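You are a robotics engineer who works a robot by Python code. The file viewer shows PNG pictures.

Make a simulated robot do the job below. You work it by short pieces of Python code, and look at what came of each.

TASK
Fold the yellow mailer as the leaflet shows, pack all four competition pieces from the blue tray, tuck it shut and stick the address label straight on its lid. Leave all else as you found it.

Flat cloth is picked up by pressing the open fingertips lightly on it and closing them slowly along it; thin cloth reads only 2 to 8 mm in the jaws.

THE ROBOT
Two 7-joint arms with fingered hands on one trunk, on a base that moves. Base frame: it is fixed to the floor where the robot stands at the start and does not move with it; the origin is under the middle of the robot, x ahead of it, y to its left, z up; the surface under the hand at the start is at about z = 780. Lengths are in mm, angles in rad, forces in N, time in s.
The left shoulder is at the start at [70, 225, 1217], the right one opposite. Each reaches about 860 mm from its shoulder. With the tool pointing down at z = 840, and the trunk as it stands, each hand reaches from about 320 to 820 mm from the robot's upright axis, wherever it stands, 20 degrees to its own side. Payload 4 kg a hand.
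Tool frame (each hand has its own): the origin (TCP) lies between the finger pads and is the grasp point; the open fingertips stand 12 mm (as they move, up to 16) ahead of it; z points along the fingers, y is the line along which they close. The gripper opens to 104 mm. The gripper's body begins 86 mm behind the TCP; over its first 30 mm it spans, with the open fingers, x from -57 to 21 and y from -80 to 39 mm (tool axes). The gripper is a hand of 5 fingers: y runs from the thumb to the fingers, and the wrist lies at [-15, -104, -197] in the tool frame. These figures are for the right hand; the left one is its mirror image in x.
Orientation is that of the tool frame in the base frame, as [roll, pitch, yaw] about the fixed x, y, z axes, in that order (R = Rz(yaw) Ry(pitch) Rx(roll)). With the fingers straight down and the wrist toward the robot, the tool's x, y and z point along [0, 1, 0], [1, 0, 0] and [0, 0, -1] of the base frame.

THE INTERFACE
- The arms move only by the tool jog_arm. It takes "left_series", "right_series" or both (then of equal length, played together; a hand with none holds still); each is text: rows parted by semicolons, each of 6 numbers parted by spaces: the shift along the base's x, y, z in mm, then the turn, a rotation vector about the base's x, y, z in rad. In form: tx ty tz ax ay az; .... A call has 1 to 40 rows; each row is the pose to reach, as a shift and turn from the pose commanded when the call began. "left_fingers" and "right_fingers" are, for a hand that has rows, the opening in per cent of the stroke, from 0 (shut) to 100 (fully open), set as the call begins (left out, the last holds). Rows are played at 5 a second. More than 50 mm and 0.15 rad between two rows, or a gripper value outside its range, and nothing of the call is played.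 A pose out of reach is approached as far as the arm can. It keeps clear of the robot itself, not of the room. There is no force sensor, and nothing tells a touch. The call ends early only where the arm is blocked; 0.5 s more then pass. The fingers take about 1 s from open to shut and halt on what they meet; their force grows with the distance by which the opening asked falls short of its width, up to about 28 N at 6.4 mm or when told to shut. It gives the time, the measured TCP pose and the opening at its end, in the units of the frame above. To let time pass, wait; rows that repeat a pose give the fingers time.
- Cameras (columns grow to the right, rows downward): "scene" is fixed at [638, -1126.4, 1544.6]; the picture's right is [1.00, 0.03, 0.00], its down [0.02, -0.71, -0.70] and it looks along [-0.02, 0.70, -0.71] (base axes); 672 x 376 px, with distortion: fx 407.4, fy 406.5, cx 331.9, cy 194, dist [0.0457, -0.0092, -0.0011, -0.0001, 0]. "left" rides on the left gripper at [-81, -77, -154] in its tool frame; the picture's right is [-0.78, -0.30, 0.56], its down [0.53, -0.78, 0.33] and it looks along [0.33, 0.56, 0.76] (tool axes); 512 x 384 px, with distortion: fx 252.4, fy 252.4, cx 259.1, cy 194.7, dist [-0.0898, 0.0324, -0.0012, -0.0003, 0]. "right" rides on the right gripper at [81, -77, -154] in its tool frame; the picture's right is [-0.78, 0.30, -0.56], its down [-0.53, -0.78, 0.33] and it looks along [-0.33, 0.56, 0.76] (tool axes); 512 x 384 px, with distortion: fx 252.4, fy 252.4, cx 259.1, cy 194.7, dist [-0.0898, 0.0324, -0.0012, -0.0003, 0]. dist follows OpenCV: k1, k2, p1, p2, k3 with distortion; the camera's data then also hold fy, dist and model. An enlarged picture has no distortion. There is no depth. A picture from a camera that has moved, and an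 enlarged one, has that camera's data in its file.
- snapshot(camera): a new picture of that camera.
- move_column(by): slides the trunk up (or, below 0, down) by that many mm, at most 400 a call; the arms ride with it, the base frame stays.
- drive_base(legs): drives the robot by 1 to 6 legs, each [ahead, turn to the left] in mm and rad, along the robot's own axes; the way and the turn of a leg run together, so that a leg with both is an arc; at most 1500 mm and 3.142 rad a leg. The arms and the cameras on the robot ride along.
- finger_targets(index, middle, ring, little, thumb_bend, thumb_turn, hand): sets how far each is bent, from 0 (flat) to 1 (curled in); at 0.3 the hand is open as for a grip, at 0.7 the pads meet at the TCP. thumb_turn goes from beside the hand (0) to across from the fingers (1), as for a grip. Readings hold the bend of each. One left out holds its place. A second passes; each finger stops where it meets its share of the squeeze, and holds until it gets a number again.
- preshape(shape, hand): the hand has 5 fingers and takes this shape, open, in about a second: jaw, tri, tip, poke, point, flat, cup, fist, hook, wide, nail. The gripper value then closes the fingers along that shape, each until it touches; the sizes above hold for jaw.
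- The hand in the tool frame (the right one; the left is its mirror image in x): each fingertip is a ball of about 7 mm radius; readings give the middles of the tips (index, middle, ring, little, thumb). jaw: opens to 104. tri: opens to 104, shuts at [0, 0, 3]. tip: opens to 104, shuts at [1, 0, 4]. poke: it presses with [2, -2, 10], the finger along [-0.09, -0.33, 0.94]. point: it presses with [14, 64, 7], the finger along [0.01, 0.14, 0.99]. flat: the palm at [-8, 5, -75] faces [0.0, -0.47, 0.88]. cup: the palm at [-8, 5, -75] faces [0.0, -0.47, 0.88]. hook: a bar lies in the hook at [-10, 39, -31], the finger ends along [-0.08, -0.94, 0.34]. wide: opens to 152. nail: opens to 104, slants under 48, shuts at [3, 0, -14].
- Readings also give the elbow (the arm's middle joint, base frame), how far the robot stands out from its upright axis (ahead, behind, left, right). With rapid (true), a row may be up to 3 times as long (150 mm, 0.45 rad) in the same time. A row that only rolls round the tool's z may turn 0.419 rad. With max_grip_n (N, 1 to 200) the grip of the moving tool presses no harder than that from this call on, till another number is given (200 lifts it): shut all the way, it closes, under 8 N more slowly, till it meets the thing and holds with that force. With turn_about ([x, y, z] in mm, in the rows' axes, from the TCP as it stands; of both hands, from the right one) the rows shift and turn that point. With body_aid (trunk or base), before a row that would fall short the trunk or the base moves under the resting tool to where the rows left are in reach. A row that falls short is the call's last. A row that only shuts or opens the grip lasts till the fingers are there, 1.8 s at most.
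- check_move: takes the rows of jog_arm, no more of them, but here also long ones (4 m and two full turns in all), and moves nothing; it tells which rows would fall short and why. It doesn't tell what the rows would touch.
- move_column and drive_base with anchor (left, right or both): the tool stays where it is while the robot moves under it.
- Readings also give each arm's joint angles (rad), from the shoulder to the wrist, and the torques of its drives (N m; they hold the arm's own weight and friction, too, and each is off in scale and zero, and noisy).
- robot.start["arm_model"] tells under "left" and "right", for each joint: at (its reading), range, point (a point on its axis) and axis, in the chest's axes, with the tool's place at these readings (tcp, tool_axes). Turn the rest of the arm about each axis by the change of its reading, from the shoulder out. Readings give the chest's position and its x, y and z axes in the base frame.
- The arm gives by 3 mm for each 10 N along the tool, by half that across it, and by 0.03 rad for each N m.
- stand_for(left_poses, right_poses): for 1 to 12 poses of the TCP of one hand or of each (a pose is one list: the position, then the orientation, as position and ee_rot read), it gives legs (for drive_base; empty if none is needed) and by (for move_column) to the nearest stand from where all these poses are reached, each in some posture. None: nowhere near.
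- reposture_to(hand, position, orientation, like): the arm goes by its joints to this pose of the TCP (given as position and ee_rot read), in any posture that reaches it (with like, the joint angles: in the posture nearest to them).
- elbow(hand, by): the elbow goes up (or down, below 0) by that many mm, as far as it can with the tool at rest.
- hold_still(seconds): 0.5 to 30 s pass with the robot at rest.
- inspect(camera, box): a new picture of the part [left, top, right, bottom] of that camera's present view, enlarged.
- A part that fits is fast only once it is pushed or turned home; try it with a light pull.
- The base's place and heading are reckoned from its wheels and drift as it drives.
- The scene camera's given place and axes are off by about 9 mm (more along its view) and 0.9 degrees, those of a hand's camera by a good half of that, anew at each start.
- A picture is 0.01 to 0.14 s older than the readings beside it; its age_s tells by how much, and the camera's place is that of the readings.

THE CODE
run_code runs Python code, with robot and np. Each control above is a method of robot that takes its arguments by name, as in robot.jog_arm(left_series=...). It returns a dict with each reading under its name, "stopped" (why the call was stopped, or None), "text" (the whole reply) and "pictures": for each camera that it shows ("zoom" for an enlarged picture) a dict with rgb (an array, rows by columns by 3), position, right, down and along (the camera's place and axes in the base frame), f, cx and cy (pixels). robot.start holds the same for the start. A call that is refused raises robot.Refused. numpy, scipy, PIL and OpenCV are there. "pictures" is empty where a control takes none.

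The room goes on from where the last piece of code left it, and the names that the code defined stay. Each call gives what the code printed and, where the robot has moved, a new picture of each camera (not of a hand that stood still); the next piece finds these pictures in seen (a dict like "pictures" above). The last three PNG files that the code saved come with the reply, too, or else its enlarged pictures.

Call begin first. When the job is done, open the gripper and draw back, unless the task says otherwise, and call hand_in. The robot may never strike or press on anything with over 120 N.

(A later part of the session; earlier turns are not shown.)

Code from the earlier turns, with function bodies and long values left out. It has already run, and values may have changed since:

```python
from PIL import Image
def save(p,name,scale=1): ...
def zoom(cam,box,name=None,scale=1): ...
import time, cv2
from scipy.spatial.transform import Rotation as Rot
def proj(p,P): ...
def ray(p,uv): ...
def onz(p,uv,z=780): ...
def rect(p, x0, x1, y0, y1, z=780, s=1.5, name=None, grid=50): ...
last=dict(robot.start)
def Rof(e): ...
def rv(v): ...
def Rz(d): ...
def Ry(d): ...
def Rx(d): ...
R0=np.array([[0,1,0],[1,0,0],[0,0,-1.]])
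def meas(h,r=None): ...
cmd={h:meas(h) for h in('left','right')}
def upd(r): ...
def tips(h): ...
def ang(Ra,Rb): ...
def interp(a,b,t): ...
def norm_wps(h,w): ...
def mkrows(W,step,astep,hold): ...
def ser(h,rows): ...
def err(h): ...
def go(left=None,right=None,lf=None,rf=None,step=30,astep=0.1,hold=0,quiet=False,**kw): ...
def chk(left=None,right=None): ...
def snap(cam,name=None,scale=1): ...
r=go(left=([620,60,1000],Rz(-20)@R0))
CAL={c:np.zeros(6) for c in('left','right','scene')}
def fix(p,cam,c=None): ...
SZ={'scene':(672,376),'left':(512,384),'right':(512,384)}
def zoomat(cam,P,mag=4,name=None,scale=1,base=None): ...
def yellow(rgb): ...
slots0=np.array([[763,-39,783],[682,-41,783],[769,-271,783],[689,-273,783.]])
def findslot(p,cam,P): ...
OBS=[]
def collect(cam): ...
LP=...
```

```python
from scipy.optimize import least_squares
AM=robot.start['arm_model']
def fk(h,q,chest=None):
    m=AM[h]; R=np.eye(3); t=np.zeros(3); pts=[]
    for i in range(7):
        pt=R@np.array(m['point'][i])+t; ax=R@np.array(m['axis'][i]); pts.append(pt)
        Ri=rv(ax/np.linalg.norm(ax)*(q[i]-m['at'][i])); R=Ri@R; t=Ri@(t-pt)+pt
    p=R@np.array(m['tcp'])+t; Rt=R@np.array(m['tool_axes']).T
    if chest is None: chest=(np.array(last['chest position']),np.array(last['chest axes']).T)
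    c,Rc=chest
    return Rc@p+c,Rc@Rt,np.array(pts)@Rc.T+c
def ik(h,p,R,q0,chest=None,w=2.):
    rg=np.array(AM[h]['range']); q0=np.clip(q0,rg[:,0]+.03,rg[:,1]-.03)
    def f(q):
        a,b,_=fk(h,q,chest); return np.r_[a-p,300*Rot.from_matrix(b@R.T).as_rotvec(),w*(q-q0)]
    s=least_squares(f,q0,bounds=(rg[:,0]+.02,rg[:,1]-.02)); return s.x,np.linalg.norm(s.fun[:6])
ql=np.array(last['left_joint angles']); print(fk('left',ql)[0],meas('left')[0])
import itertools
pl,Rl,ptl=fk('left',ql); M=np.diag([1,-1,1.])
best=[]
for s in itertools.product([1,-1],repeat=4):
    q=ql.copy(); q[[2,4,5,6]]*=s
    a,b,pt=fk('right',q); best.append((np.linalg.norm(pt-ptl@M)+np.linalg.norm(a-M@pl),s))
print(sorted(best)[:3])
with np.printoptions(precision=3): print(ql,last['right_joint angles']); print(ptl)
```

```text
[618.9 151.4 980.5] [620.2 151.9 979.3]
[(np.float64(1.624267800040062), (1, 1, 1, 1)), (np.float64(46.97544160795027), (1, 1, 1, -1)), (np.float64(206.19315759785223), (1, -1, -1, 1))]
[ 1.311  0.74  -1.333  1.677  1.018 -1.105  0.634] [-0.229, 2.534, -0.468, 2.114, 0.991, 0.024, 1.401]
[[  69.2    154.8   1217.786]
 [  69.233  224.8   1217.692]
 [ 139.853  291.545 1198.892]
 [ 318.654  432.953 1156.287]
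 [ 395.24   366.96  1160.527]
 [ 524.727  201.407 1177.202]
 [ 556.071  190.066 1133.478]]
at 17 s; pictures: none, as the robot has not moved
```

```python
def repost(h,p,R,like):
    r=upd(robot.reposture_to(hand=h,position=[float(x) for x in p],orientation=[float(x) for x in Rot.from_matrix(R).as_euler('xyz')],like=[float(x) for x in like]))
    if r['stopped']: print('STOP',r['stopped']); cmd[h]=meas(h)
    else: cmd[h]=(np.array(p,float),R)
    print(h,meas(h)[0],err(h),last[h+'_joint angles'],last[h+'_elbow'])
    return r
p=np.array([560,-330,1080.]);R=Rz(20)@R0
q,e=ik('right',p,R,np.array([0.97,0.31,-0.76,1.62,0.62,-1.53,0.46])); 
with np.printoptions(precision=2): print(q,e,fk('right',q)[2])
go(right=([480,-400,1100],R0))
try:
    repost('right',p,R,q)
except robot.Refused as e: print(e)
```

```text
[ 0.82  0.86 -0.28  1.79  1.09 -1.63  0.09] 0.02164055803095708 [[  69.2  -155.2  1217.79]
 [  69.21 -225.2  1217.79]
 [ 116.49 -300.29 1173.85]
 [ 242.88 -472.08 1082.84]
 [ 323.32 -452.04 1140.86]
 [ 466.96 -379.79 1277.22]
 [ 498.06 -368.49 1233.31]]
right at [ 472.8 -408.1 1087.1] err [ -7.2  -8.1 -12.9] [0.7 0.  0.5] w 103.6 elbow [132.3, -411.3, 1482.7]
right [ 560.2 -330.  1079.8] (array([ 0.2,  0. , -0.2]), array([-0. , -0.1, -0. ])) [0.887, 0.963, -0.422, 1.796, 1.171, -1.532, 0.14] [232.7, -491.1, 1111.3]
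at 23 s; pictures: scene, right
```

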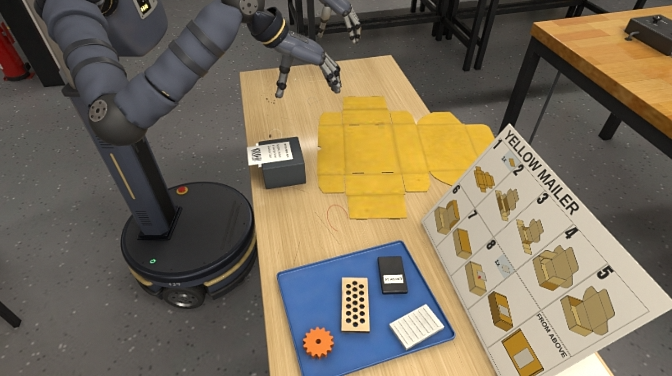

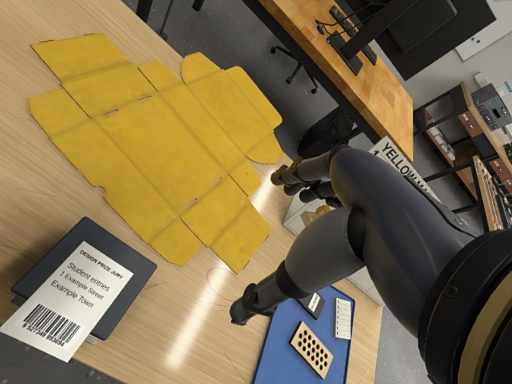

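```python
collect('right')
RP=[([680,-290,930],R0),([700,-330,900],Rz(45)@R0),([660,-240,940],Rz(-20)@Ry(15)@R0),([720,-330,960],Rz(30)@Rx(15)@R0),([660,-230,930],Rz(-35)@R0),([700,-300,1000],Rz(10)@Ry(15)@Rx(-15)@R0)]
for p in RP:
    t=chk(right=p).split('\n')[0]; print(t)
    if 'every row' not in t: continue
    go(right=p,hold=2); collect('right')
go(right=([600,-350,1000],Rz(20)@R0))
def resid(x):
    c={'left':x[:6],'right':x[6:12],'scene':x[12:18]}; P=x[18:].reshape(4,3); out=[]
    for cam,i,p,uv in OBS:
        q=fix(p,cam,c[cam]); d=(P[i]-q['position'])@q['along']
        out+=list((proj(q,P[i])-uv)/q['f']*d/0.7)
    for cam,s in(('left',1),('right',1),('scene',1.8)):
        out+=list(c[cam][:3]/(3.5*s))+list(c[cam][3:]/(0.006*s))
    out+=list((P[:,2]-P[:,2].mean())/0.3)
    return np.array(out)
s=least_squares(resid,np.r_[np.zeros(18),slots0.ravel()],x_scale=np.r_[[1,1,1,.002,.002,.002]*3,np.ones(12)])
with np.printoptions(precision=4): print(s.x[:18].reshape(3,6)); print(s.x[18:].reshape(4,3)); print(np.std(s.fun[:2*len(OBS)])*0.7,len(OBS))
snap('scene','a.png')
```

```text
right 0 [761.  -44.3 783. ] 31.2 5.7
right 1 [682.  -46.2 783. ] 31.7 5.3
right 2 [ 768. -269.  783.] 31.6 5.8
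right 3 [ 688.6 -271.6  783. ] 32.1 5.8
every row is in reach
right at [ 680.6 -289.8  929.1] err [ 0.6  0.2 -0.9] [-0.1 -0.  -0.2] w 103.7 elbow [289.6, -404.5, 1052.9]
right 0 [763.1 -46.9 783. ] 30.6 5.6
right 2 [ 769.1 -270.9  783. ] 31.3 5.4
right 3 [ 690.  -273.4  783. ] 31.7 5.5
every row is in reach
right at [ 702.3 -328.4  901. ] err [2.3 1.6 1. ] [ 0.2  0.2 -0.2] w 103.7 elbow [327.8, -383.6, 1086.1]
right 0 [763.5 -41.3 783. ] 30.9 5.0
right 1 [684.8 -42.8 783. ] 31.0 4.5
right 2 [ 770.3 -263.6  783. ] 31.1 5.8
right 3 [ 691.4 -265.8  783. ] 31.3 5.5
every row is in reach
right at [ 661.6 -240.6  941.5] err [ 1.6 -0.6  1.5] [-0.2  0.   0.1] w 103.7 elbow [337.9, -360.3, 1078.6]
right 0 [759.2 -48.5 783. ] 31.0 5.0
right 1 [680.2 -50.5 783. ] 30.9 4.8
right 2 [ 764.9 -270.9  783. ] 31.2 5.5
right 3 [ 686.4 -273.4  783. ] 31.6 5.7
every row is in reach
right at [ 719.8 -330.4  960.5] err [-0.2 -0.4  0.5] [-0.   0.1  0. ] w 103.7 elbow [363.8, -357.5, 1140.2]
right 0 [763.7 -41.5 783. ] 30.9 5.4
right 1 [684.7 -43.2 783. ] 31.5 5.2
right 2 [ 770.4 -264.5  783. ] 31.0 5.5
right 3 [ 691.4 -266.9  783. ] 30.9 5.7
every row is in reach
right at [ 660.7 -230.3  930.3] err [ 0.7 -0.3  0.3] [ 0.2 -0.1 -0.2] w 103.7 elbow [320.5, -348.5, 1038.7]
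right 2 [ 763.7 -272.2  783. ] 31.4 5.4
right 3 [ 684.5 -274.9  783. ] 31.6 5.8
every row is in reach
right at [ 700.1 -300.7  999.1] err [ 0.1 -0.7 -0.9] [0.3 0.2 0.2] w 103.7 elbow [360.1, -358.1, 1129.1]
right 0 [763.8 -45.2 783. ] 31.6 5.5
right 2 [ 769.6 -269.7  783. ] 31.2 5.5
right 3 [ 690.2 -271.9  783. ] 31.7 5.9
right at [ 601.1 -350.9 1000.7] err [ 1.1 -0.9  0.7] [ 0.3 -0.1  0.1] w 103.7 elbow [231.1, -483.7, 1085.8]
[[  2.9067   6.7465   1.762    0.0077  -0.0012  -0.0073]
 [ -6.1039   3.8209 -12.9519   0.0057   0.0035  -0.    ]
 [ -3.1691  -5.7644   4.2077   0.0081  -0.0035   0.0121]]
[[ 756.217   -35.4776  782.5356]
 [ 675.1949  -37.7946  782.5233]
 [ 763.0585 -264.4564  782.4918]
 [ 681.76   -266.954   782.4822]]
0.5204151678215252 52
at 40 s; pictures: scene, right, a.png
```

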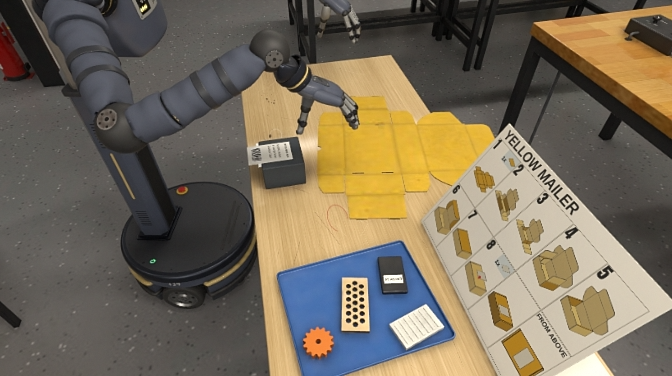

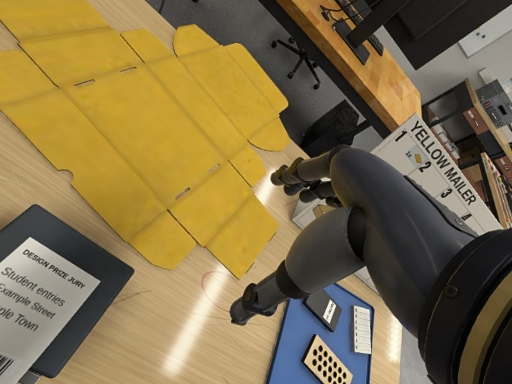

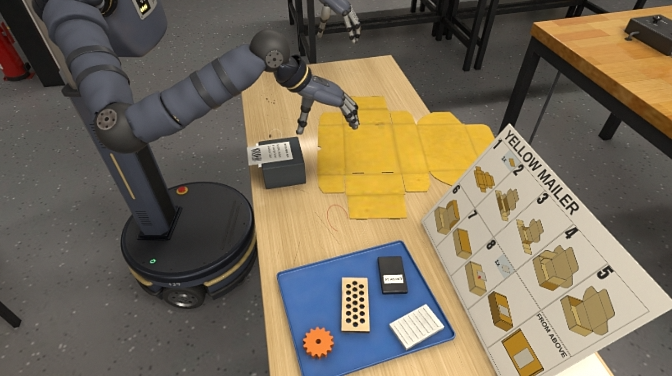

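```python
CAL={'left':s.x[:6].copy(),'right':s.x[6:12].copy(),'scene':s.x[12:18].copy()}
SL=s.x[18:].reshape(4,3).copy()
a=SL[0]-SL[1]+SL[2]-SL[3]; b=SL[0]-SL[2]+SL[1]-SL[3]
print(np.degrees(np.arctan2(a[1],a[0])),np.degrees(np.arctan2(-b[0],b[1])),np.linalg.norm(a)/2,np.linalg.norm(b)/2,SL.mean(0))
BOX={'c':SL.mean(0)[:2].copy(),'yaw':float(np.degrees(np.arctan2(-b[0],b[1])))}
ZT=779.5
def B(u,v=None,w=None):
    q=np.array(u if v is None else [u,v,w],float)
    return q@Rz(BOX['yaw']).T+np.r_[BOX['c'],ZT]
def Bi(P): return (np.asarray(P,float)-np.r_[BOX['c'],ZT])@Rz(BOX['yaw'])
def BR(R): return Rz(BOX['yaw'])@R
def rectB(ps,u0,u1,v0,v1,w=3,s=2,name=None,grid=20):
    us=np.arange(u1,u0,-1/s); vs=np.arange(v1,v0,-1/s)
    U,V=np.meshgrid(us,vs,indexing='ij'); P=B(np.stack([U,V,np.full_like(U,w)],-1))
    im=np.zeros(U.shape+(3,),np.uint8)
    for p in ps:
        uv=proj(p,P).astype(np.float32); H,W=p['rgb'].shape[:2]
        ok=(uv[...,0]>1)&(uv[...,0]<W-2)&(uv[...,1]>1)&(uv[...,1]<H-2)
        t=cv2.remap(p['rgb'],uv[...,0],uv[...,1],cv2.INTER_CUBIC); im[ok]=t[ok]
    if grid:
        ov=im.copy()
        for x in range(int(np.ceil(u0/grid))*grid,int(u1)+1,grid):
            r=int(round((u1-x)*s)); cv2.line(ov,(0,r),(im.shape[1],r),(0,0,255),1)
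            for I in(im,ov): cv2.putText(I,str(x),(2,r-2),0,0.4,(255,0,0),1)
        for y in range(int(np.ceil(v0/grid))*grid,int(v1)+1,grid):
            c=int(round((v1-y)*s)); cv2.line(ov,(c,0),(c,im.shape[0]),(0,0,255),1)
            for I in(im,ov): cv2.putText(I,str(y),(c+2,12),0,0.36,(255,0,0),1)
        im=cv2.addWeighted(im,0.8,ov,0.2,0)
    if name: Image.fromarray(im).save(name)
    return im
def Z(cam,P,mag=3,name=None,scale=1,base=None):
    z=zoomat(cam,P,mag,name,scale,base); return None if z is None else fix(z,cam)
b=snap('right')
ps=[fix(b,'right')]+[Z('right',B(u,v,3),3.5,base=b) for u,v in[(300,0),(330,-80),(230,-130),(120,-130),(0,-250),(0,-130),(-110,-130),(-110,0)]]
ps=[p for p in ps if p]
rectB(ps,-180,120,-310,30,s=3,name='a.png'); rectB(ps,100,400,-240,100,s=3,name='b.png')
b=snap('left')
ps=[fix(b,'left')]+[Z('left',B(u,v,3),3,base=b) for u,v in[(230,130),(120,130),(0,130),(-110,130),(0,240)]]
ps=[p for p in ps if p]
rectB(ps,-180,200,-30,310,s=2.8,name='c.png')
```

```text
1.6989561978028125 1.6761862110411305 81.19597508782385 229.16713956499862 [ 719.1 -151.2  782.5]
at 40 s; pictures: a.png, b.png, c.png
```

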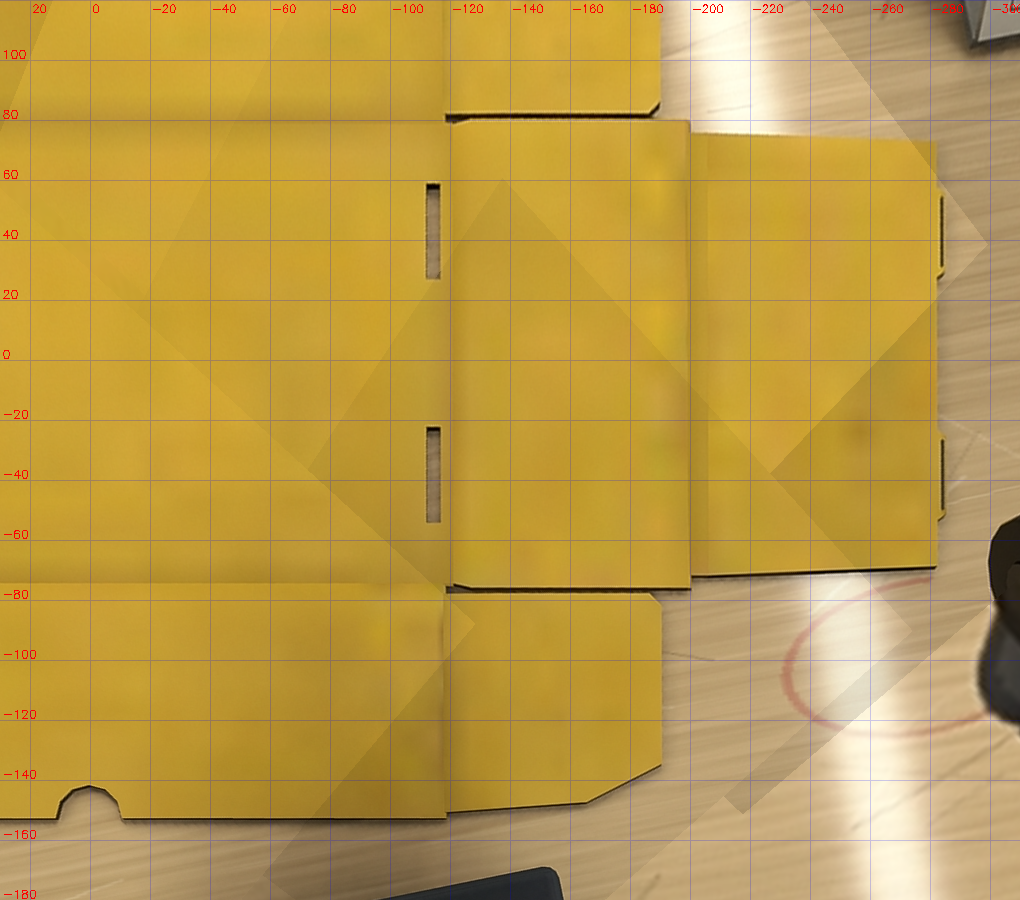

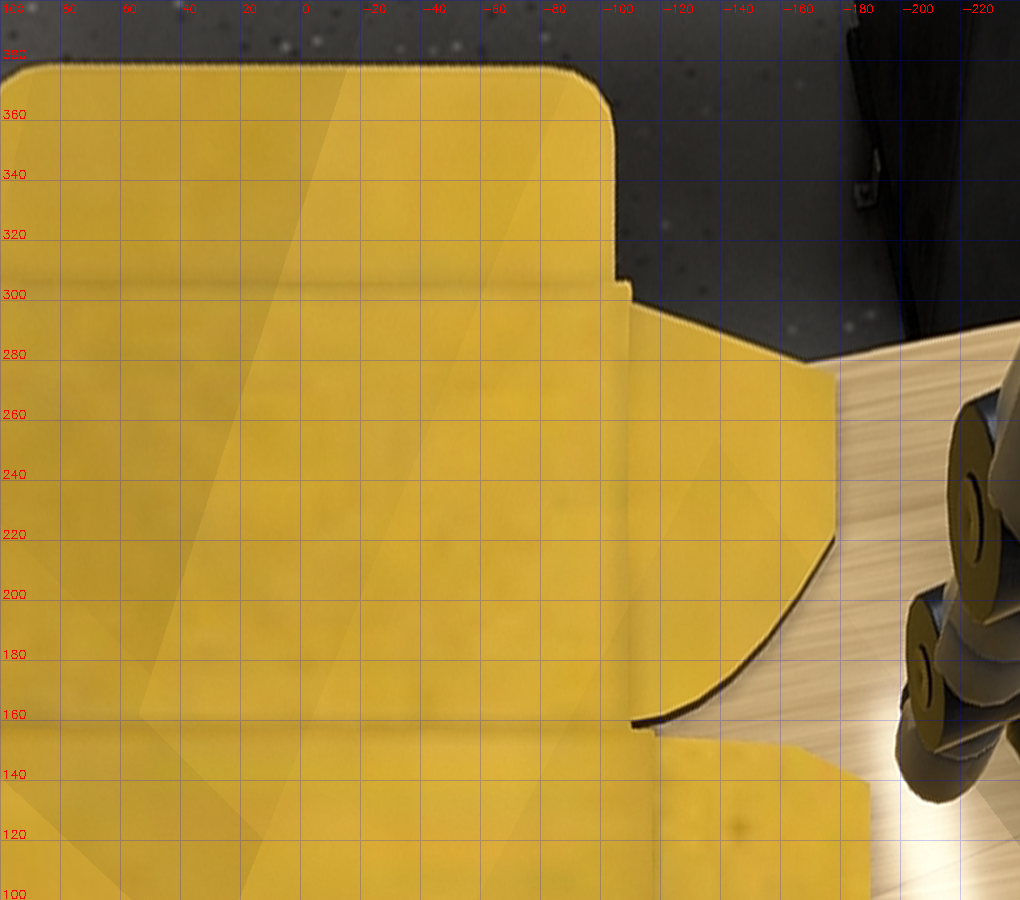

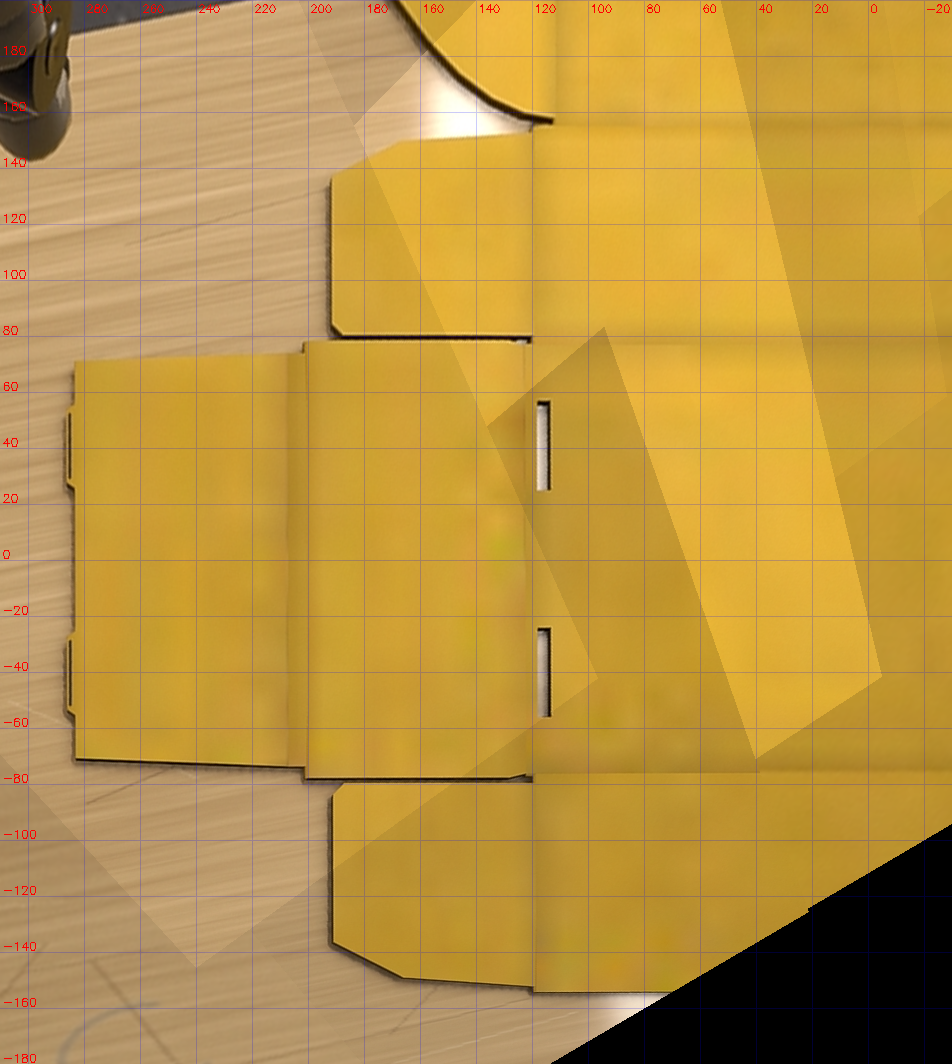

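```python
go(left=([640,0,900],R0),right=([560,-480,1050],Rz(10)@R0))
def shape(h,s_):
    r=upd(robot.preshape(shape=s_,hand=h)); return r
def fing(h,**k):
    r=upd(robot.finger_targets(hand=h,**k)); return r
def grip(h,val,n=5,**kw):
    return go(**{h:(None,None),h[0]+'f':val},hold=n-1,quiet=True,**kw)
def side(h,cam='scene',mag=6,off=[0,-10,-50]):
    p,R=meas(h); z=Z(cam,p+R@np.array(off),mag); im=z['rgb'].copy()
    for t in tips(h):
        u,v=proj(z,t); cv2.circle(im,(int(u),int(v)),2,(255,0,0),-1)
    return im
def tile(ims,name,nc=2,scale=1):
    while len(ims)%nc: ims=ims+[np.zeros_like(ims[0])]
    im=np.vstack([np.hstack(ims[i:i+nc]) for i in range(0,len(ims),nc)])
    im=Image.fromarray(im)
    if scale!=1: im=im.resize((int(im.width*scale),int(im.height*scale)),Image.LANCZOS)
    im.save(name)
ims=[]
def rec(t): print(t,last['left_width'],np.round(last['left_bend'],2).tolist(),last['left_fingertips']); ims.append(side('left'))
rec('jaw')
grip('left',0,7); rec('jaw shut')
shape('left','nail'); rec('nail')
grip('left',45); rec('nail45')
grip('left',20); rec('nail20')
grip('left',0); rec('nail0')
tile(ims,'a.png'); ims=[]
for s_ in['point','poke','flat','hook','cup','fist']:
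    shape('left',s_); rec(s_)
tile(ims,'b.png')
```

```text
left at [637.5  -0.4 900.6] err [-2.5 -0.4  0.6] [-0.1  0.   0.3] w 103.6 elbow [375.7, 283.0, 1110.0]
right at [ 562.1 -481.4 1050.3] err [ 2.1 -1.4  0.3] [0.2 0.  0.2] w 103.7 elbow [177.3, -525.8, 1128.1]
jaw 103.6 [0.3, 0.3, 0.3, 0.3, 0.3, 0.97] [[-5.8, 58.4, 3.0], [10.7, 58.5, 3.9], [28.0, 60.6, 0.2], [43.1, 56.5, -18.7], [-0.1, -59.1, 2.3]]
jaw shut 0.1 [0.7, 0.71, 0.71, 0.71, 0.75, 1.0] [[-7.2, 3.8, 4.4], [8.6, 1.6, 4.5], [26.9, 4.0, -0.1], [42.3, 4.9, -12.1], [-0.8, 0.0, 1.0]]
nail 94.5 [0.32, 0.91, 0.94, 0.94, 0.34, 0.99] [[-2.4, 54.5, 4.7], [8.7, -5.3, -44.4], [25.1, -7.4, -52.8], [36.7, -8.7, -58.9], [-0.1, -54.3, 3.0]]
nail45 46.8 [0.6, 0.93, 0.95, 0.96, 0.39, 1.0] [[-1.1, 31.4, -13.4], [8.8, -2.8, -47.6], [25.5, -6.7, -55.1], [36.3, -7.9, -62.0], [-0.8, -30.8, -13.7]]
nail20 20.8 [0.72, 0.93, 0.95, 0.96, 0.5, 1.0] [[-2.4, 18.1, -13.3], [9.2, -2.9, -46.8], [24.9, -6.5, -55.7], [35.6, -7.9, -60.8], [-3.3, -19.3, -15.0]]
nail0 0.1 [0.77, 0.98, 1.0, 1.0, 0.51, 1.0] [[-5.1, 3.5, -13.8], [9.7, -3.2, -55.3], [25.1, -7.0, -62.0], [36.7, -7.0, -68.2], [-2.1, -7.4, -14.8]]
point 0.1 [0.27, 0.97, 0.98, 0.96, 1.0, 0.6] [[-13.4, 65.7, -0.9], [10.4, -8.0, -51.9], [25.1, -10.5, -59.2], [38.4, -10.9, -61.1], [-17.8, 34.3, -26.9]]
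poke 0.1 [0.63, 0.92, 0.92, 0.92, 0.0, 0.08] [[-1.4, 10.4, 5.7], [8.8, -3.7, -44.2], [24.8, -7.6, -51.5], [37.6, -8.9, -55.8], [-36.1, 39.3, -29.9]]
flat 0.1 [0.02, 0.01, 0.04, 0.1, 0.34, 0.27] [[-10.5, 92.7, -19.7], [10.4, 103.5, -16.3], [32.2, 93.3, -19.6], [56.5, 69.8, -29.8], [-43.0, 54.4, -45.4]]
hook 40.0 [0.59, 0.48, 0.56, 0.63, 0.78, 0.13] [[-7.9, 34.3, -15.6], [10.1, 40.8, -7.3], [28.2, 31.9, -14.7], [48.5, 24.8, -29.6], [-48.8, 49.7, -43.1]]
cup 50.2 [0.0, 0.0, 0.0, 0.04, 0.77, 0.23] [[-19.2, 96.0, -24.8], [10.0, 104.7, -16.8], [38.0, 97.2, -23.3], [63.4, 71.5, -33.7], [-54.5, 41.2, -36.6]]
fist 0.1 [0.95, 0.98, 0.98, 0.95, 0.0, 0.34] [[-6.2, -4.5, -50.9], [10.0, -7.3, -54.6], [25.1, -10.2, -58.6], [38.6, -10.3, -59.2], [-31.0, 31.9, -20.2]]
at 64 s; pictures: scene, right, left, a.png, b.png
```

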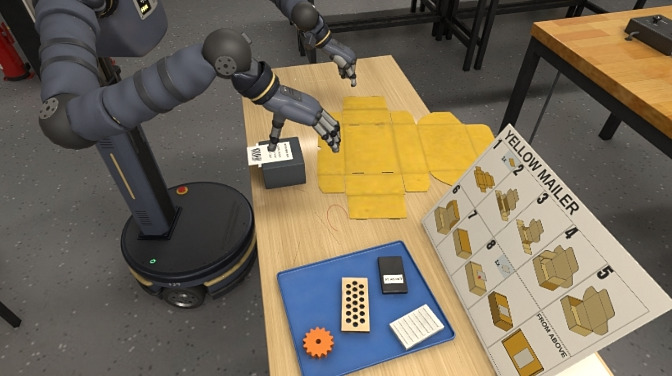

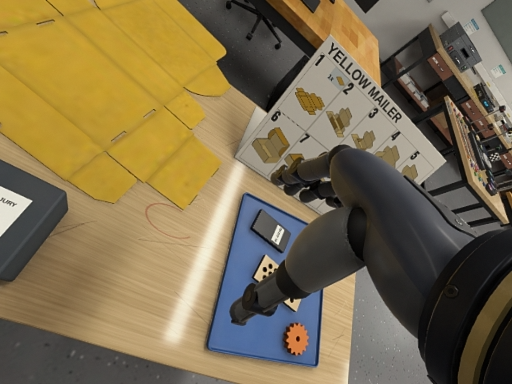

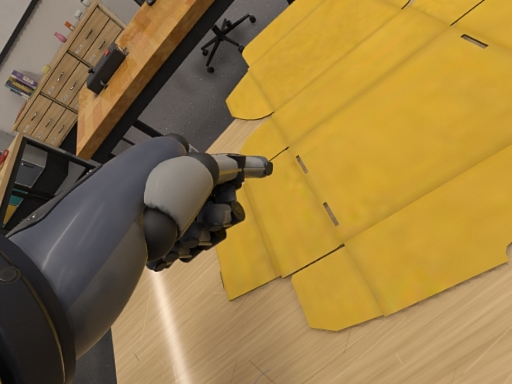

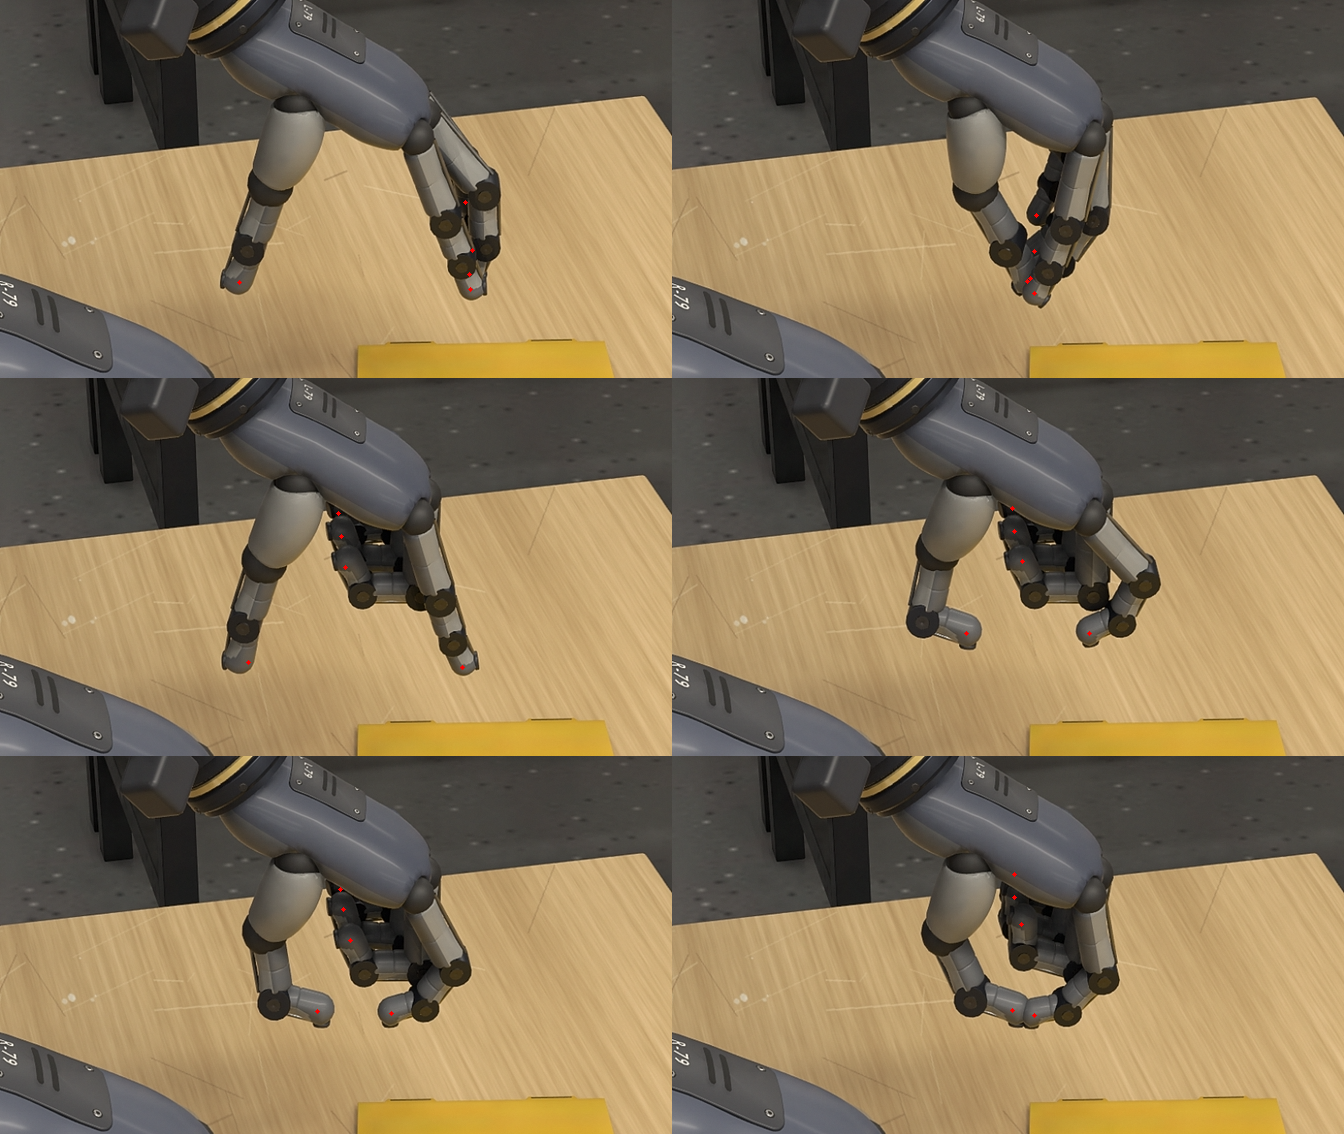

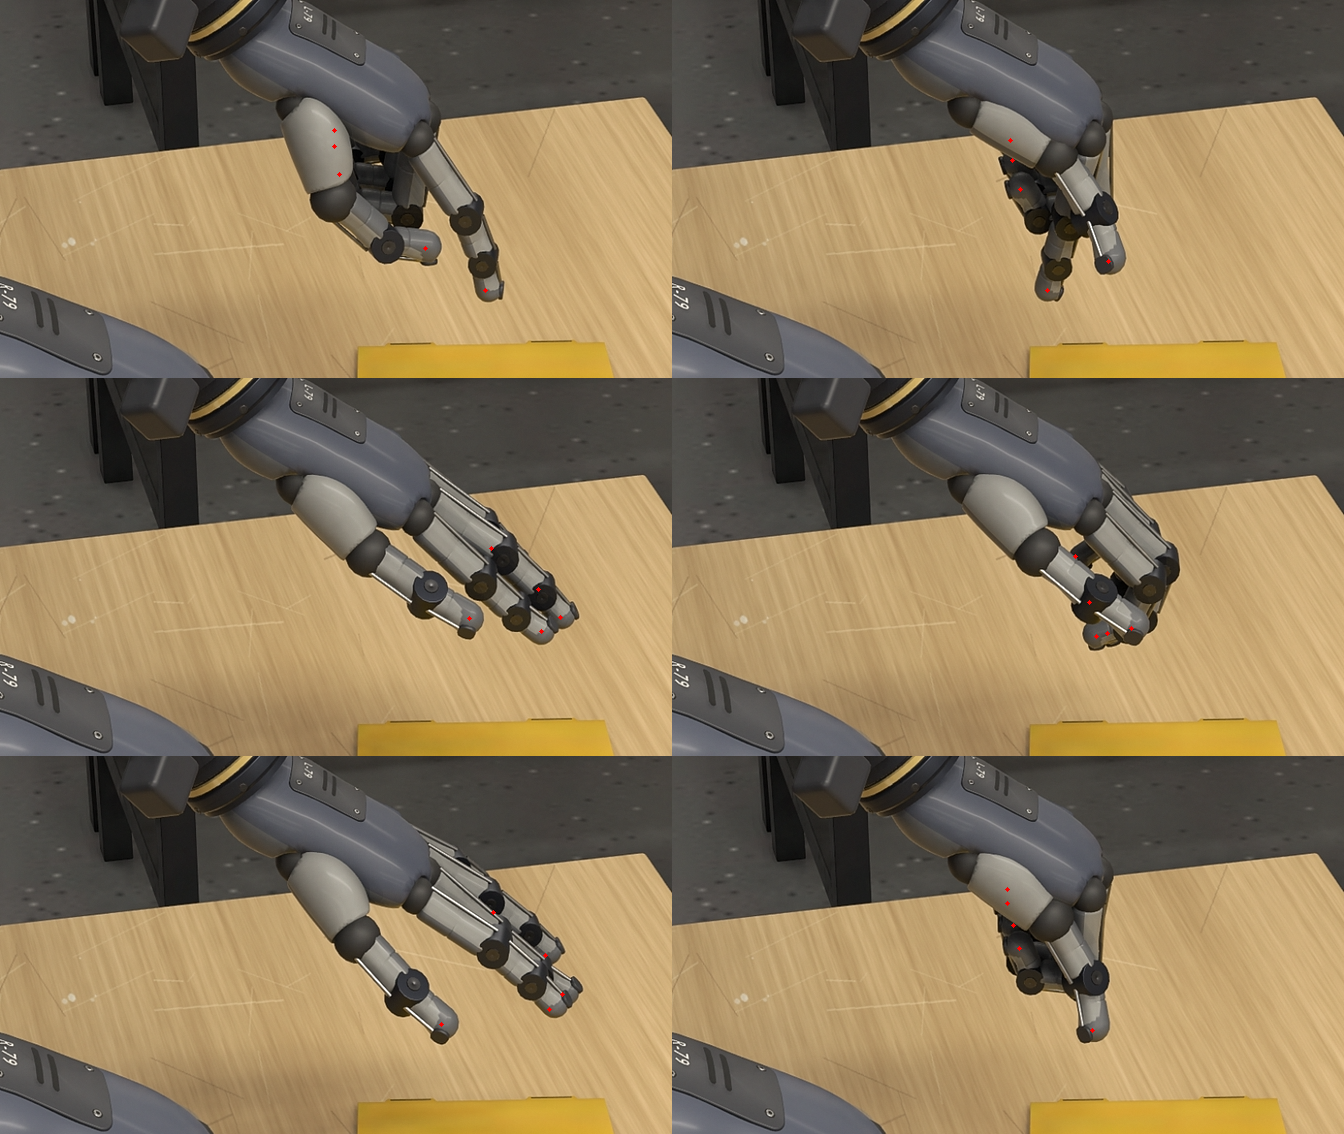

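```python
shape('left','jaw')
sc=fix(snap('scene'),'scene')
for n,uv,z in[('corner near-left',(240,71),780),('far-left',(391,55),780),('near edge',(270,375),780),('leaflet',(420,222),780),('col',(170,238),250),('col',(138,238),250),('disp',(266,188),780),('disp',(306,182),780)]:
    print(n,onz(sc,uv,z))
p=([250,430,950],Rz(-40)@Ry(-15)@R0)
print(chk(left=[([560,250,1000],Rz(-20)@R0),([350,420,1000],Rz(-20)@R0),p]))
```

```text
corner near-left [246.  315.1 780. ]
far-left [831.3 446.1 780. ]
near edge [ 506.6 -821.9  780. ]
leaflet [ 831.1 -445.6  780. ]
col [-59.4 -76.3 250. ]
col [-188.3  -77.3  250. ]
disp [ 431.3 -327.3  780. ]
disp [ 538.2 -302.5  780. ]
every row is in reach
left fingertips at the last pose, as now bent (base frame): [[288.0, 390.0, 962.0], [300.0, 403.0, 961.0], [309.0, 417.0, 964.0], [314.0, 432.0, 983.0], [206.0, 467.0, 933.0]]
at 65 s; pictures: scene, left
```

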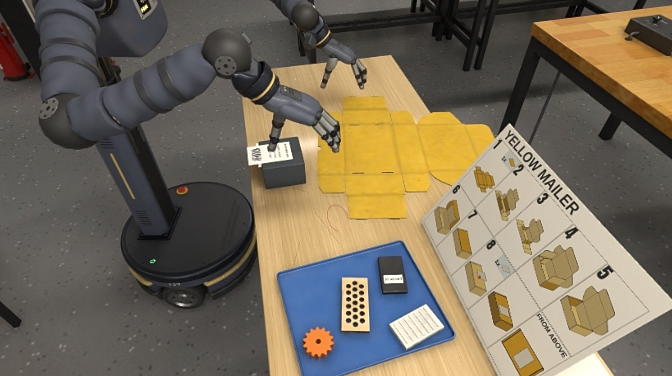

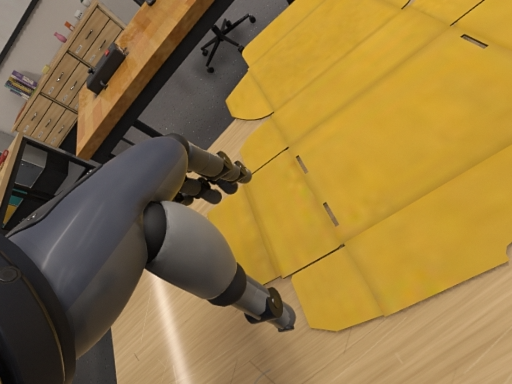

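```python
go(left=[([560,250,1000],Rz(-20)@R0),([350,420,1000],Rz(-20)@R0),([230,450,900],Rz(-30)@R0)])
snap('left','a.png',2)
```

```text
left at [227.8 450.5 899.5] err [-2.2  0.5 -0.5] [-0.1 -0.3  0.1] w 103.0 elbow [-122.6, 490.4, 1256.5]
at 71 s; pictures: scene, left, a.png
```

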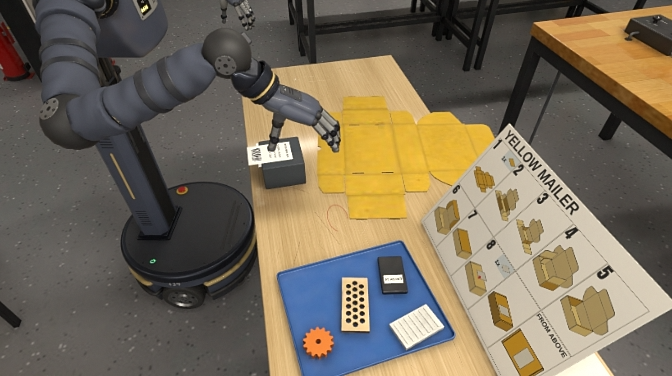

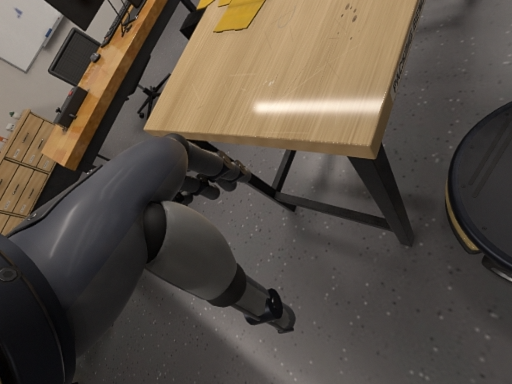

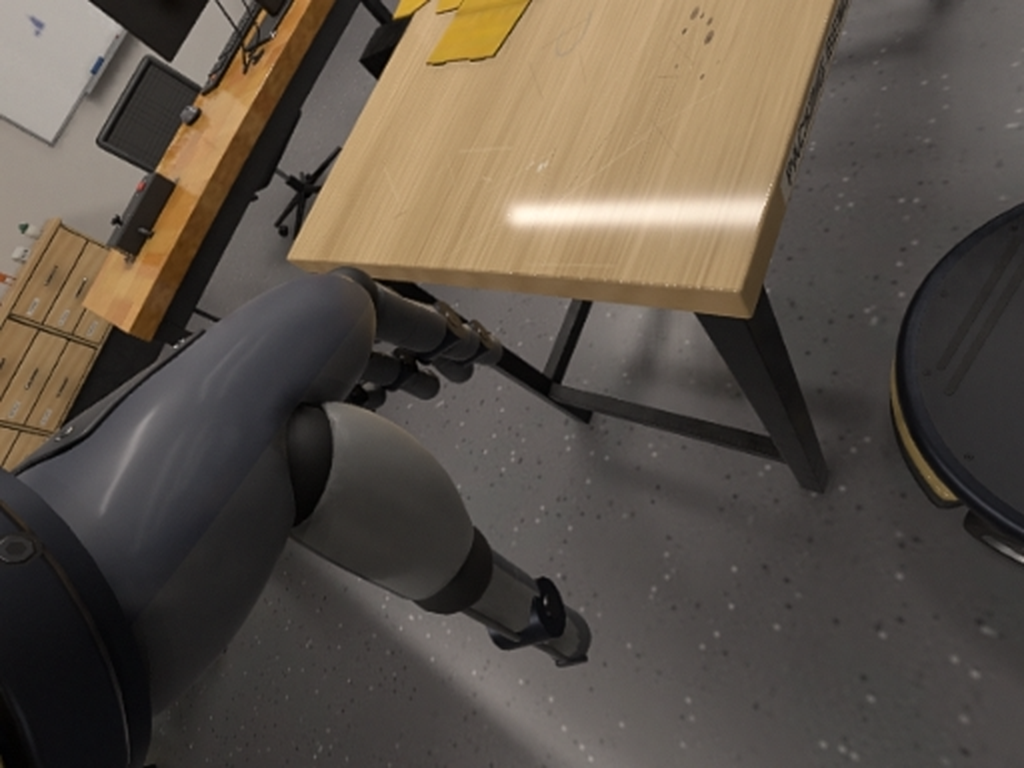

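```python
p=fix(snap('left'),'left')
for uv in[(803,487),(822,492),(830,475),(588,421),(572,410)]: print(uv,onz(p,np.array(uv)/2,0))
print('base edge',onz(p,(447,190),230),onz(p,(447,190),150))
print('corner',onz(p,(742/2,292/2),780))
rect(p,-300,1000,-500,600,z=0,s=0.7,name='a.png',grid=100)
```

```text
(803, 487) [304.5 298.3   0. ]
(822, 492) [272.9 290.    0. ]
(830, 475) [276.3 255.5   0. ]
(588, 421) [783.3 402.5   0. ]
(572, 410) [840.5 399.9   0. ]
base edge [234.1 128.  230. ] [245.4  99.3 150. ]
corner [245.9 307.2 780. ]
at 71 s; pictures: a.png
```

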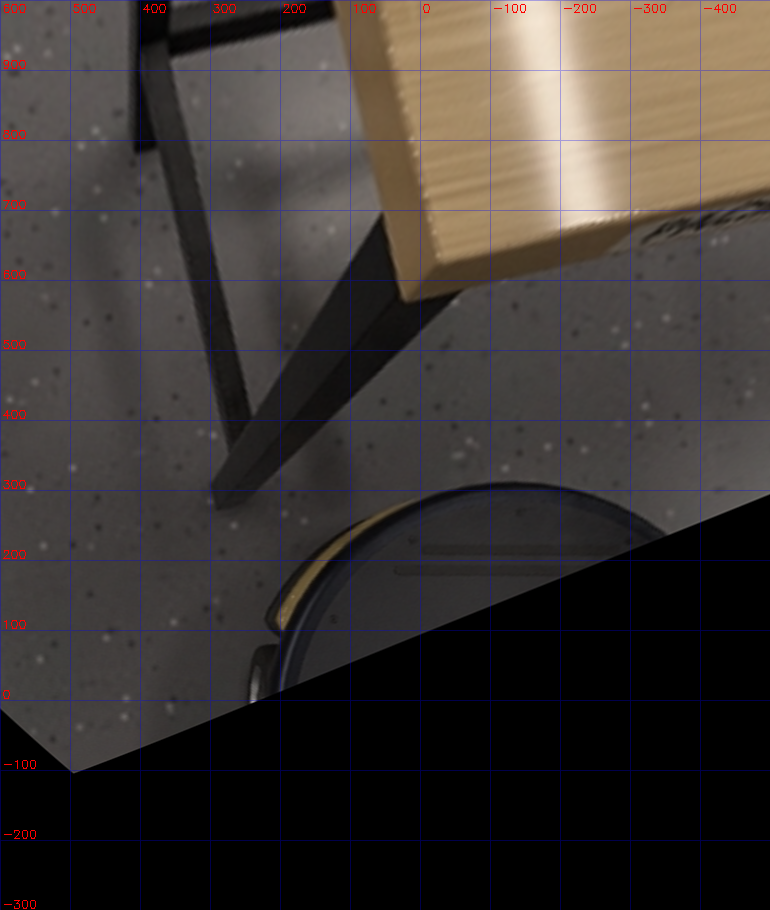

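```python
go(left=[([330,420,1000],Rz(-20)@R0),([450,250,1020],Rz(-20)@R0)],right=([470,-330,1050],Rz(20)@R0))
def resync():
    for h in cmd: cmd[h]=meas(h)
r=upd(robot.drive_base(legs=[[0,-0.50],[228,0],[0,0.525]])); print(r['text']); resync()
```

```text
left at [ 450.7  251.8 1020.3] err [0.7 1.8 0.3] [ 0.  -0.1  0.1] w 103.0 elbow [160.9, 541.1, 1189.1]
right at [ 469.5 -330.2 1048.9] err [-0.5 -0.2 -1.1] [ 0.2 -0.1  0.1] w 103.7 elbow [131.7, -541.0, 1145.5]
t: 79.4
left_position: [645.4, 157.3, 1018.6]
left_ee_rot: [3.14, 0.0, 1.258]
left_width: 103.0
left_shape: jaw
left_bend: [0.31, 0.3, 0.3, 0.31, 0.33, 0.97]
left_fingertips: [[-6.0, 58.3, 2.9], [10.7, 59.1, 2.6], [28.4, 59.5, 0.0], [42.5, 55.5, -18.3], [0.2, -58.4, 2.0]]
left_joint angles: [1.171, 1.332, -1.143, 2.306, 1.141, -1.136, 0.674]
left_joint torques: [9.08, 1.21, 6.99, 1.28, -0.08, 0.73, -0.05]
left_elbow: [348.8, 436.1, 1187.9]
right_position: [684.7, -422.6, 1048.5]
right_ee_rot: [-3.141, 0.0, 1.953]
right_width: 103.7
right_shape: jaw
right_bend: [0.3, 0.3, 0.3, 0.3, 0.3, 0.97]
right_fingertips: [[6.9, 58.1, 3.0], [-11.2, 58.3, 3.6], [-28.4, 58.7, -0.7], [-43.2, 56.7, -18.9], [-0.3, -59.2, 2.0]]
right_joint angles: [0.492, 1.29, -0.255, 2.131, 1.304, -1.295, 0.293]
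right_joint torques: [8.05, 9.48, 5.37, 1.11, -0.3, 0.84, 0.06]
right_elbow: [355.8, -645.4, 1140.2]
trunk travel left (down, up): [-714.0, 226.0]
robot x, y, heading: [202.0, -109.9, 0.034]
stands out: [549.0, 270.0, 613.0, 617.0]
chest position: [204.0, -109.9, 1218.5]
chest axes: [[0.9995, 0.0328, -0.0001], [-0.0328, 0.9995, -0.0004], [0.0001, 0.0004, 1.0]]
at 79 s; pictures: scene, right, left
```

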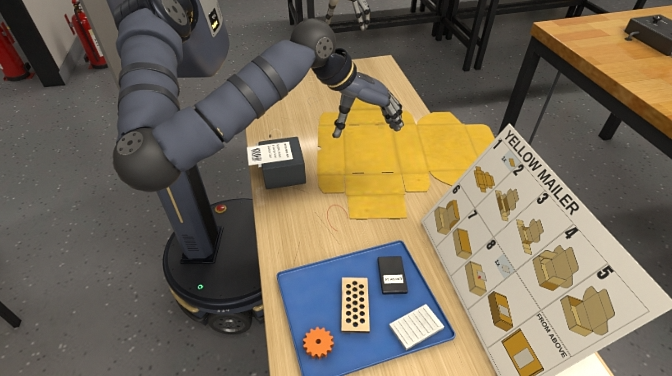

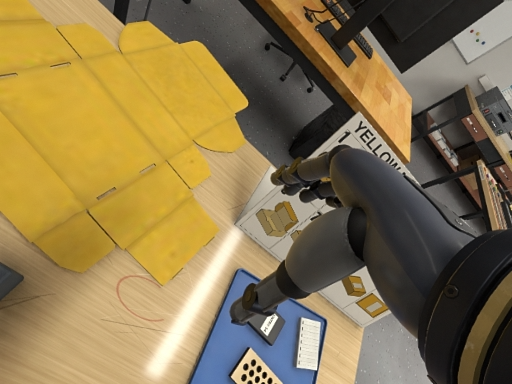

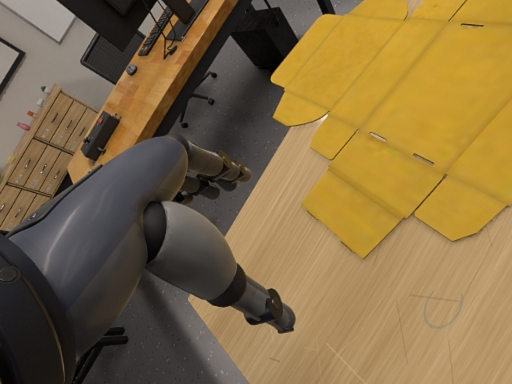

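```python
SLB=np.array([[40.6,114.6,3],[-40.6,114.6,3],[40.6,-114.6,3],[-40.6,-114.6,3]])
def locate(cams=('left','right'),setit=True,verbose=True):
    A=[];Q=[]
    for cam in cams:
        b=snap(cam)
        for i,s_ in enumerate(SLB):
            P=B(s_); z=zoomat(cam,P,5,base=b)
            if z is None: continue
            f=findslot(z,cam,P)
            if f:
                q=onz(fix(z,cam),f[1],782.5); A.append(s_[:2]); Q.append(q[:2])
                if verbose: print(cam,i,Bi(q)-s_)
    A=np.array(A);Q=np.array(Q)
    if len(np.unique(A,axis=0))<2: print('too few'); return
    a=A-A.mean(0);q=Q-Q.mean(0)
    yaw=np.degrees(np.arctan2((a[:,0]*q[:,1]-a[:,1]*q[:,0]).sum(),(a*q).sum()))
    c=Q.mean(0)-Rz(yaw)[:2,:2]@A.mean(0)
    print('box',c,round(yaw,2),'n',len(A))
    if setit: BOX['c']=c;BOX['yaw']=float(yaw)
    return c,yaw
old=dict(BOX)
go(left=([680,60,950],Rz(-25)@R0),right=([690,-340,950],Rz(25)@R0),hold=2)
locate()
snap('scene','a.png')
```

```text
left at [679.   61.1 952.3] err [-1.   1.1  2.3] [ 0.3  0.3 -0.2] w 103.0 elbow [439.1, 385.3, 1131.4]
right at [ 689.8 -339.7  949.4] err [-0.2  0.3 -0.6] [-0.1 -0.2  0.2] w 103.7 elbow [387.6, -605.0, 1063.5]
left 0 [-0.7  1.6  0. ]
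left 1 [-0.4  1.4  0. ]
left 2 [-0.1  2.1  0. ]
left 3 [0.2 1.8 0. ]
right 0 [2.3 3.  0. ]
right 1 [2.  2.6 0. ]
right 2 [3.3 2.3 0. ]
right 3 [3.1 1.9 0. ]
box [ 720.2 -149.1] 1.89 n 8
at 81 s; pictures: scene, right, left, a.png
```

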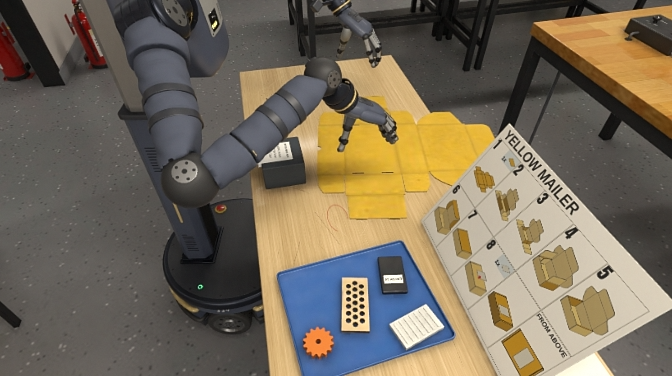

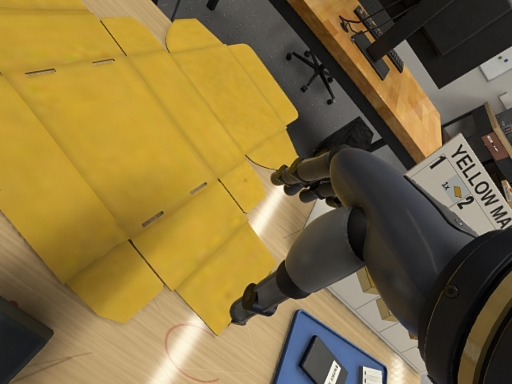

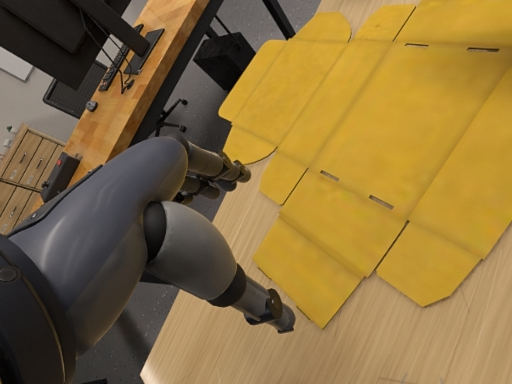

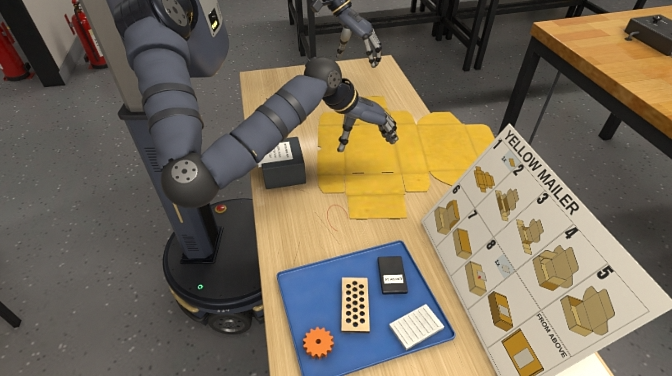

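```python
RL=BR(Rz(-30)@R0)
go(right=([690,-380,1000],Rz(25)@R0),left=(B(0,30,60),RL),lf=70)
go(left=(B(0,30,24),RL),hold=2)
for w in[20,18,16,14,13,12,11,10]:
    go(left=(B(0,30,w),RL),hold=1,quiet=True)
    print(w,err('left')[0],err('left')[1],tips('left')[:,2],np.array(last['left_fingertips'])[[0,1,4]].ravel(),np.array(last['left_joint torques'])[:4])
```

```text
left at [ 719.6 -119.8  841.2] err [ 0.4 -0.7  1.7] [ 0.1 -0.  -0.1] w 71.9 elbow [526.6, 231.0, 1048.0]
right at [ 688.9 -381.  1000. ] err [-1.1 -1.   0. ] [-0.1 -0.2  0.1] w 103.7 elbow [372.7, -629.5, 1104.9]
left at [ 719.9 -119.5  804.7] err [ 0.7 -0.4  1.2] [ 0.1 -0.  -0.1] w 71.9 elbow [515.2, 232.6, 1033.6]
20 [-0.7  0.2  1.8] [ 0.1 -0.  -0.1] [797.5 797.3 801.2 814.8 798.1] [ -5.   43.3   3.8  10.7  42.8   4.    0.  -44.1   3.2] [14.7 -2.3  7.1  5. ]
18 [-0.   0.8  2.2] [ 0.1 -0.1 -0.1] [795.9 795.7 799.7 813.2 796.5] [ -5.   43.3   3.8  10.7  42.8   4.    0.  -44.1   3.2] [14.4 -2.8  6.9  4.6]
16 [-0.3  1.7  3. ] [ 0.1 -0.1 -0.1] [794.7 794.5 798.5 812.  795.3] [ -5.   43.3   3.8  10.7  42.8   4.    0.  -44.1   3.2] [14.2 -2.1  6.8  5. ]
14 [-0.5  1.1  2.2] [ 0.1 -0.1 -0.1] [791.9 791.7 795.7 809.2 792.5] [ -5.   43.3   3.8  10.7  42.8   4.    0.  -44.1   3.2] [14.4 -3.4  7.1  5. ]
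13 [-0.4  0.9  2.9] [ 0.  -0.2 -0.1] [791.7 791.5 795.5 809.  792.1] [ -5.   43.3   3.8  10.7  42.8   4.    0.  -44.1   3.2] [13.  -2.1  6.1  4.8]
12 [-0.4  0.7  3.7] [ 0.2 -0.3 -0. ] [791.5 791.4 795.4 809.  791.8] [ -5.   43.3   3.8  10.7  42.8   4.    0.  -44.1   3.2] [13.2 -2.9  6.5  4.2]
11 [ 0.5 -0.9  3.8] [ 0.2 -0.3 -0. ] [790.6 791.7 794.5 808.1 790.9] [ -5.   43.3   3.8  10.7  43.2   2.8   0.  -44.1   3.2] [12.6 -2.8  5.4  4.2]
10 [ 0.9 -0.9  5. ] [-0.  -0.6 -0.1] [791.1 790.6 795.  808.5 791.2] [ -5.   43.3   3.8  11.2  43.4   4.4   0.2 -44.9   2.9] [11.9 -2.6  4.8  3.9]
at 90 s; pictures: scene, right, left
```

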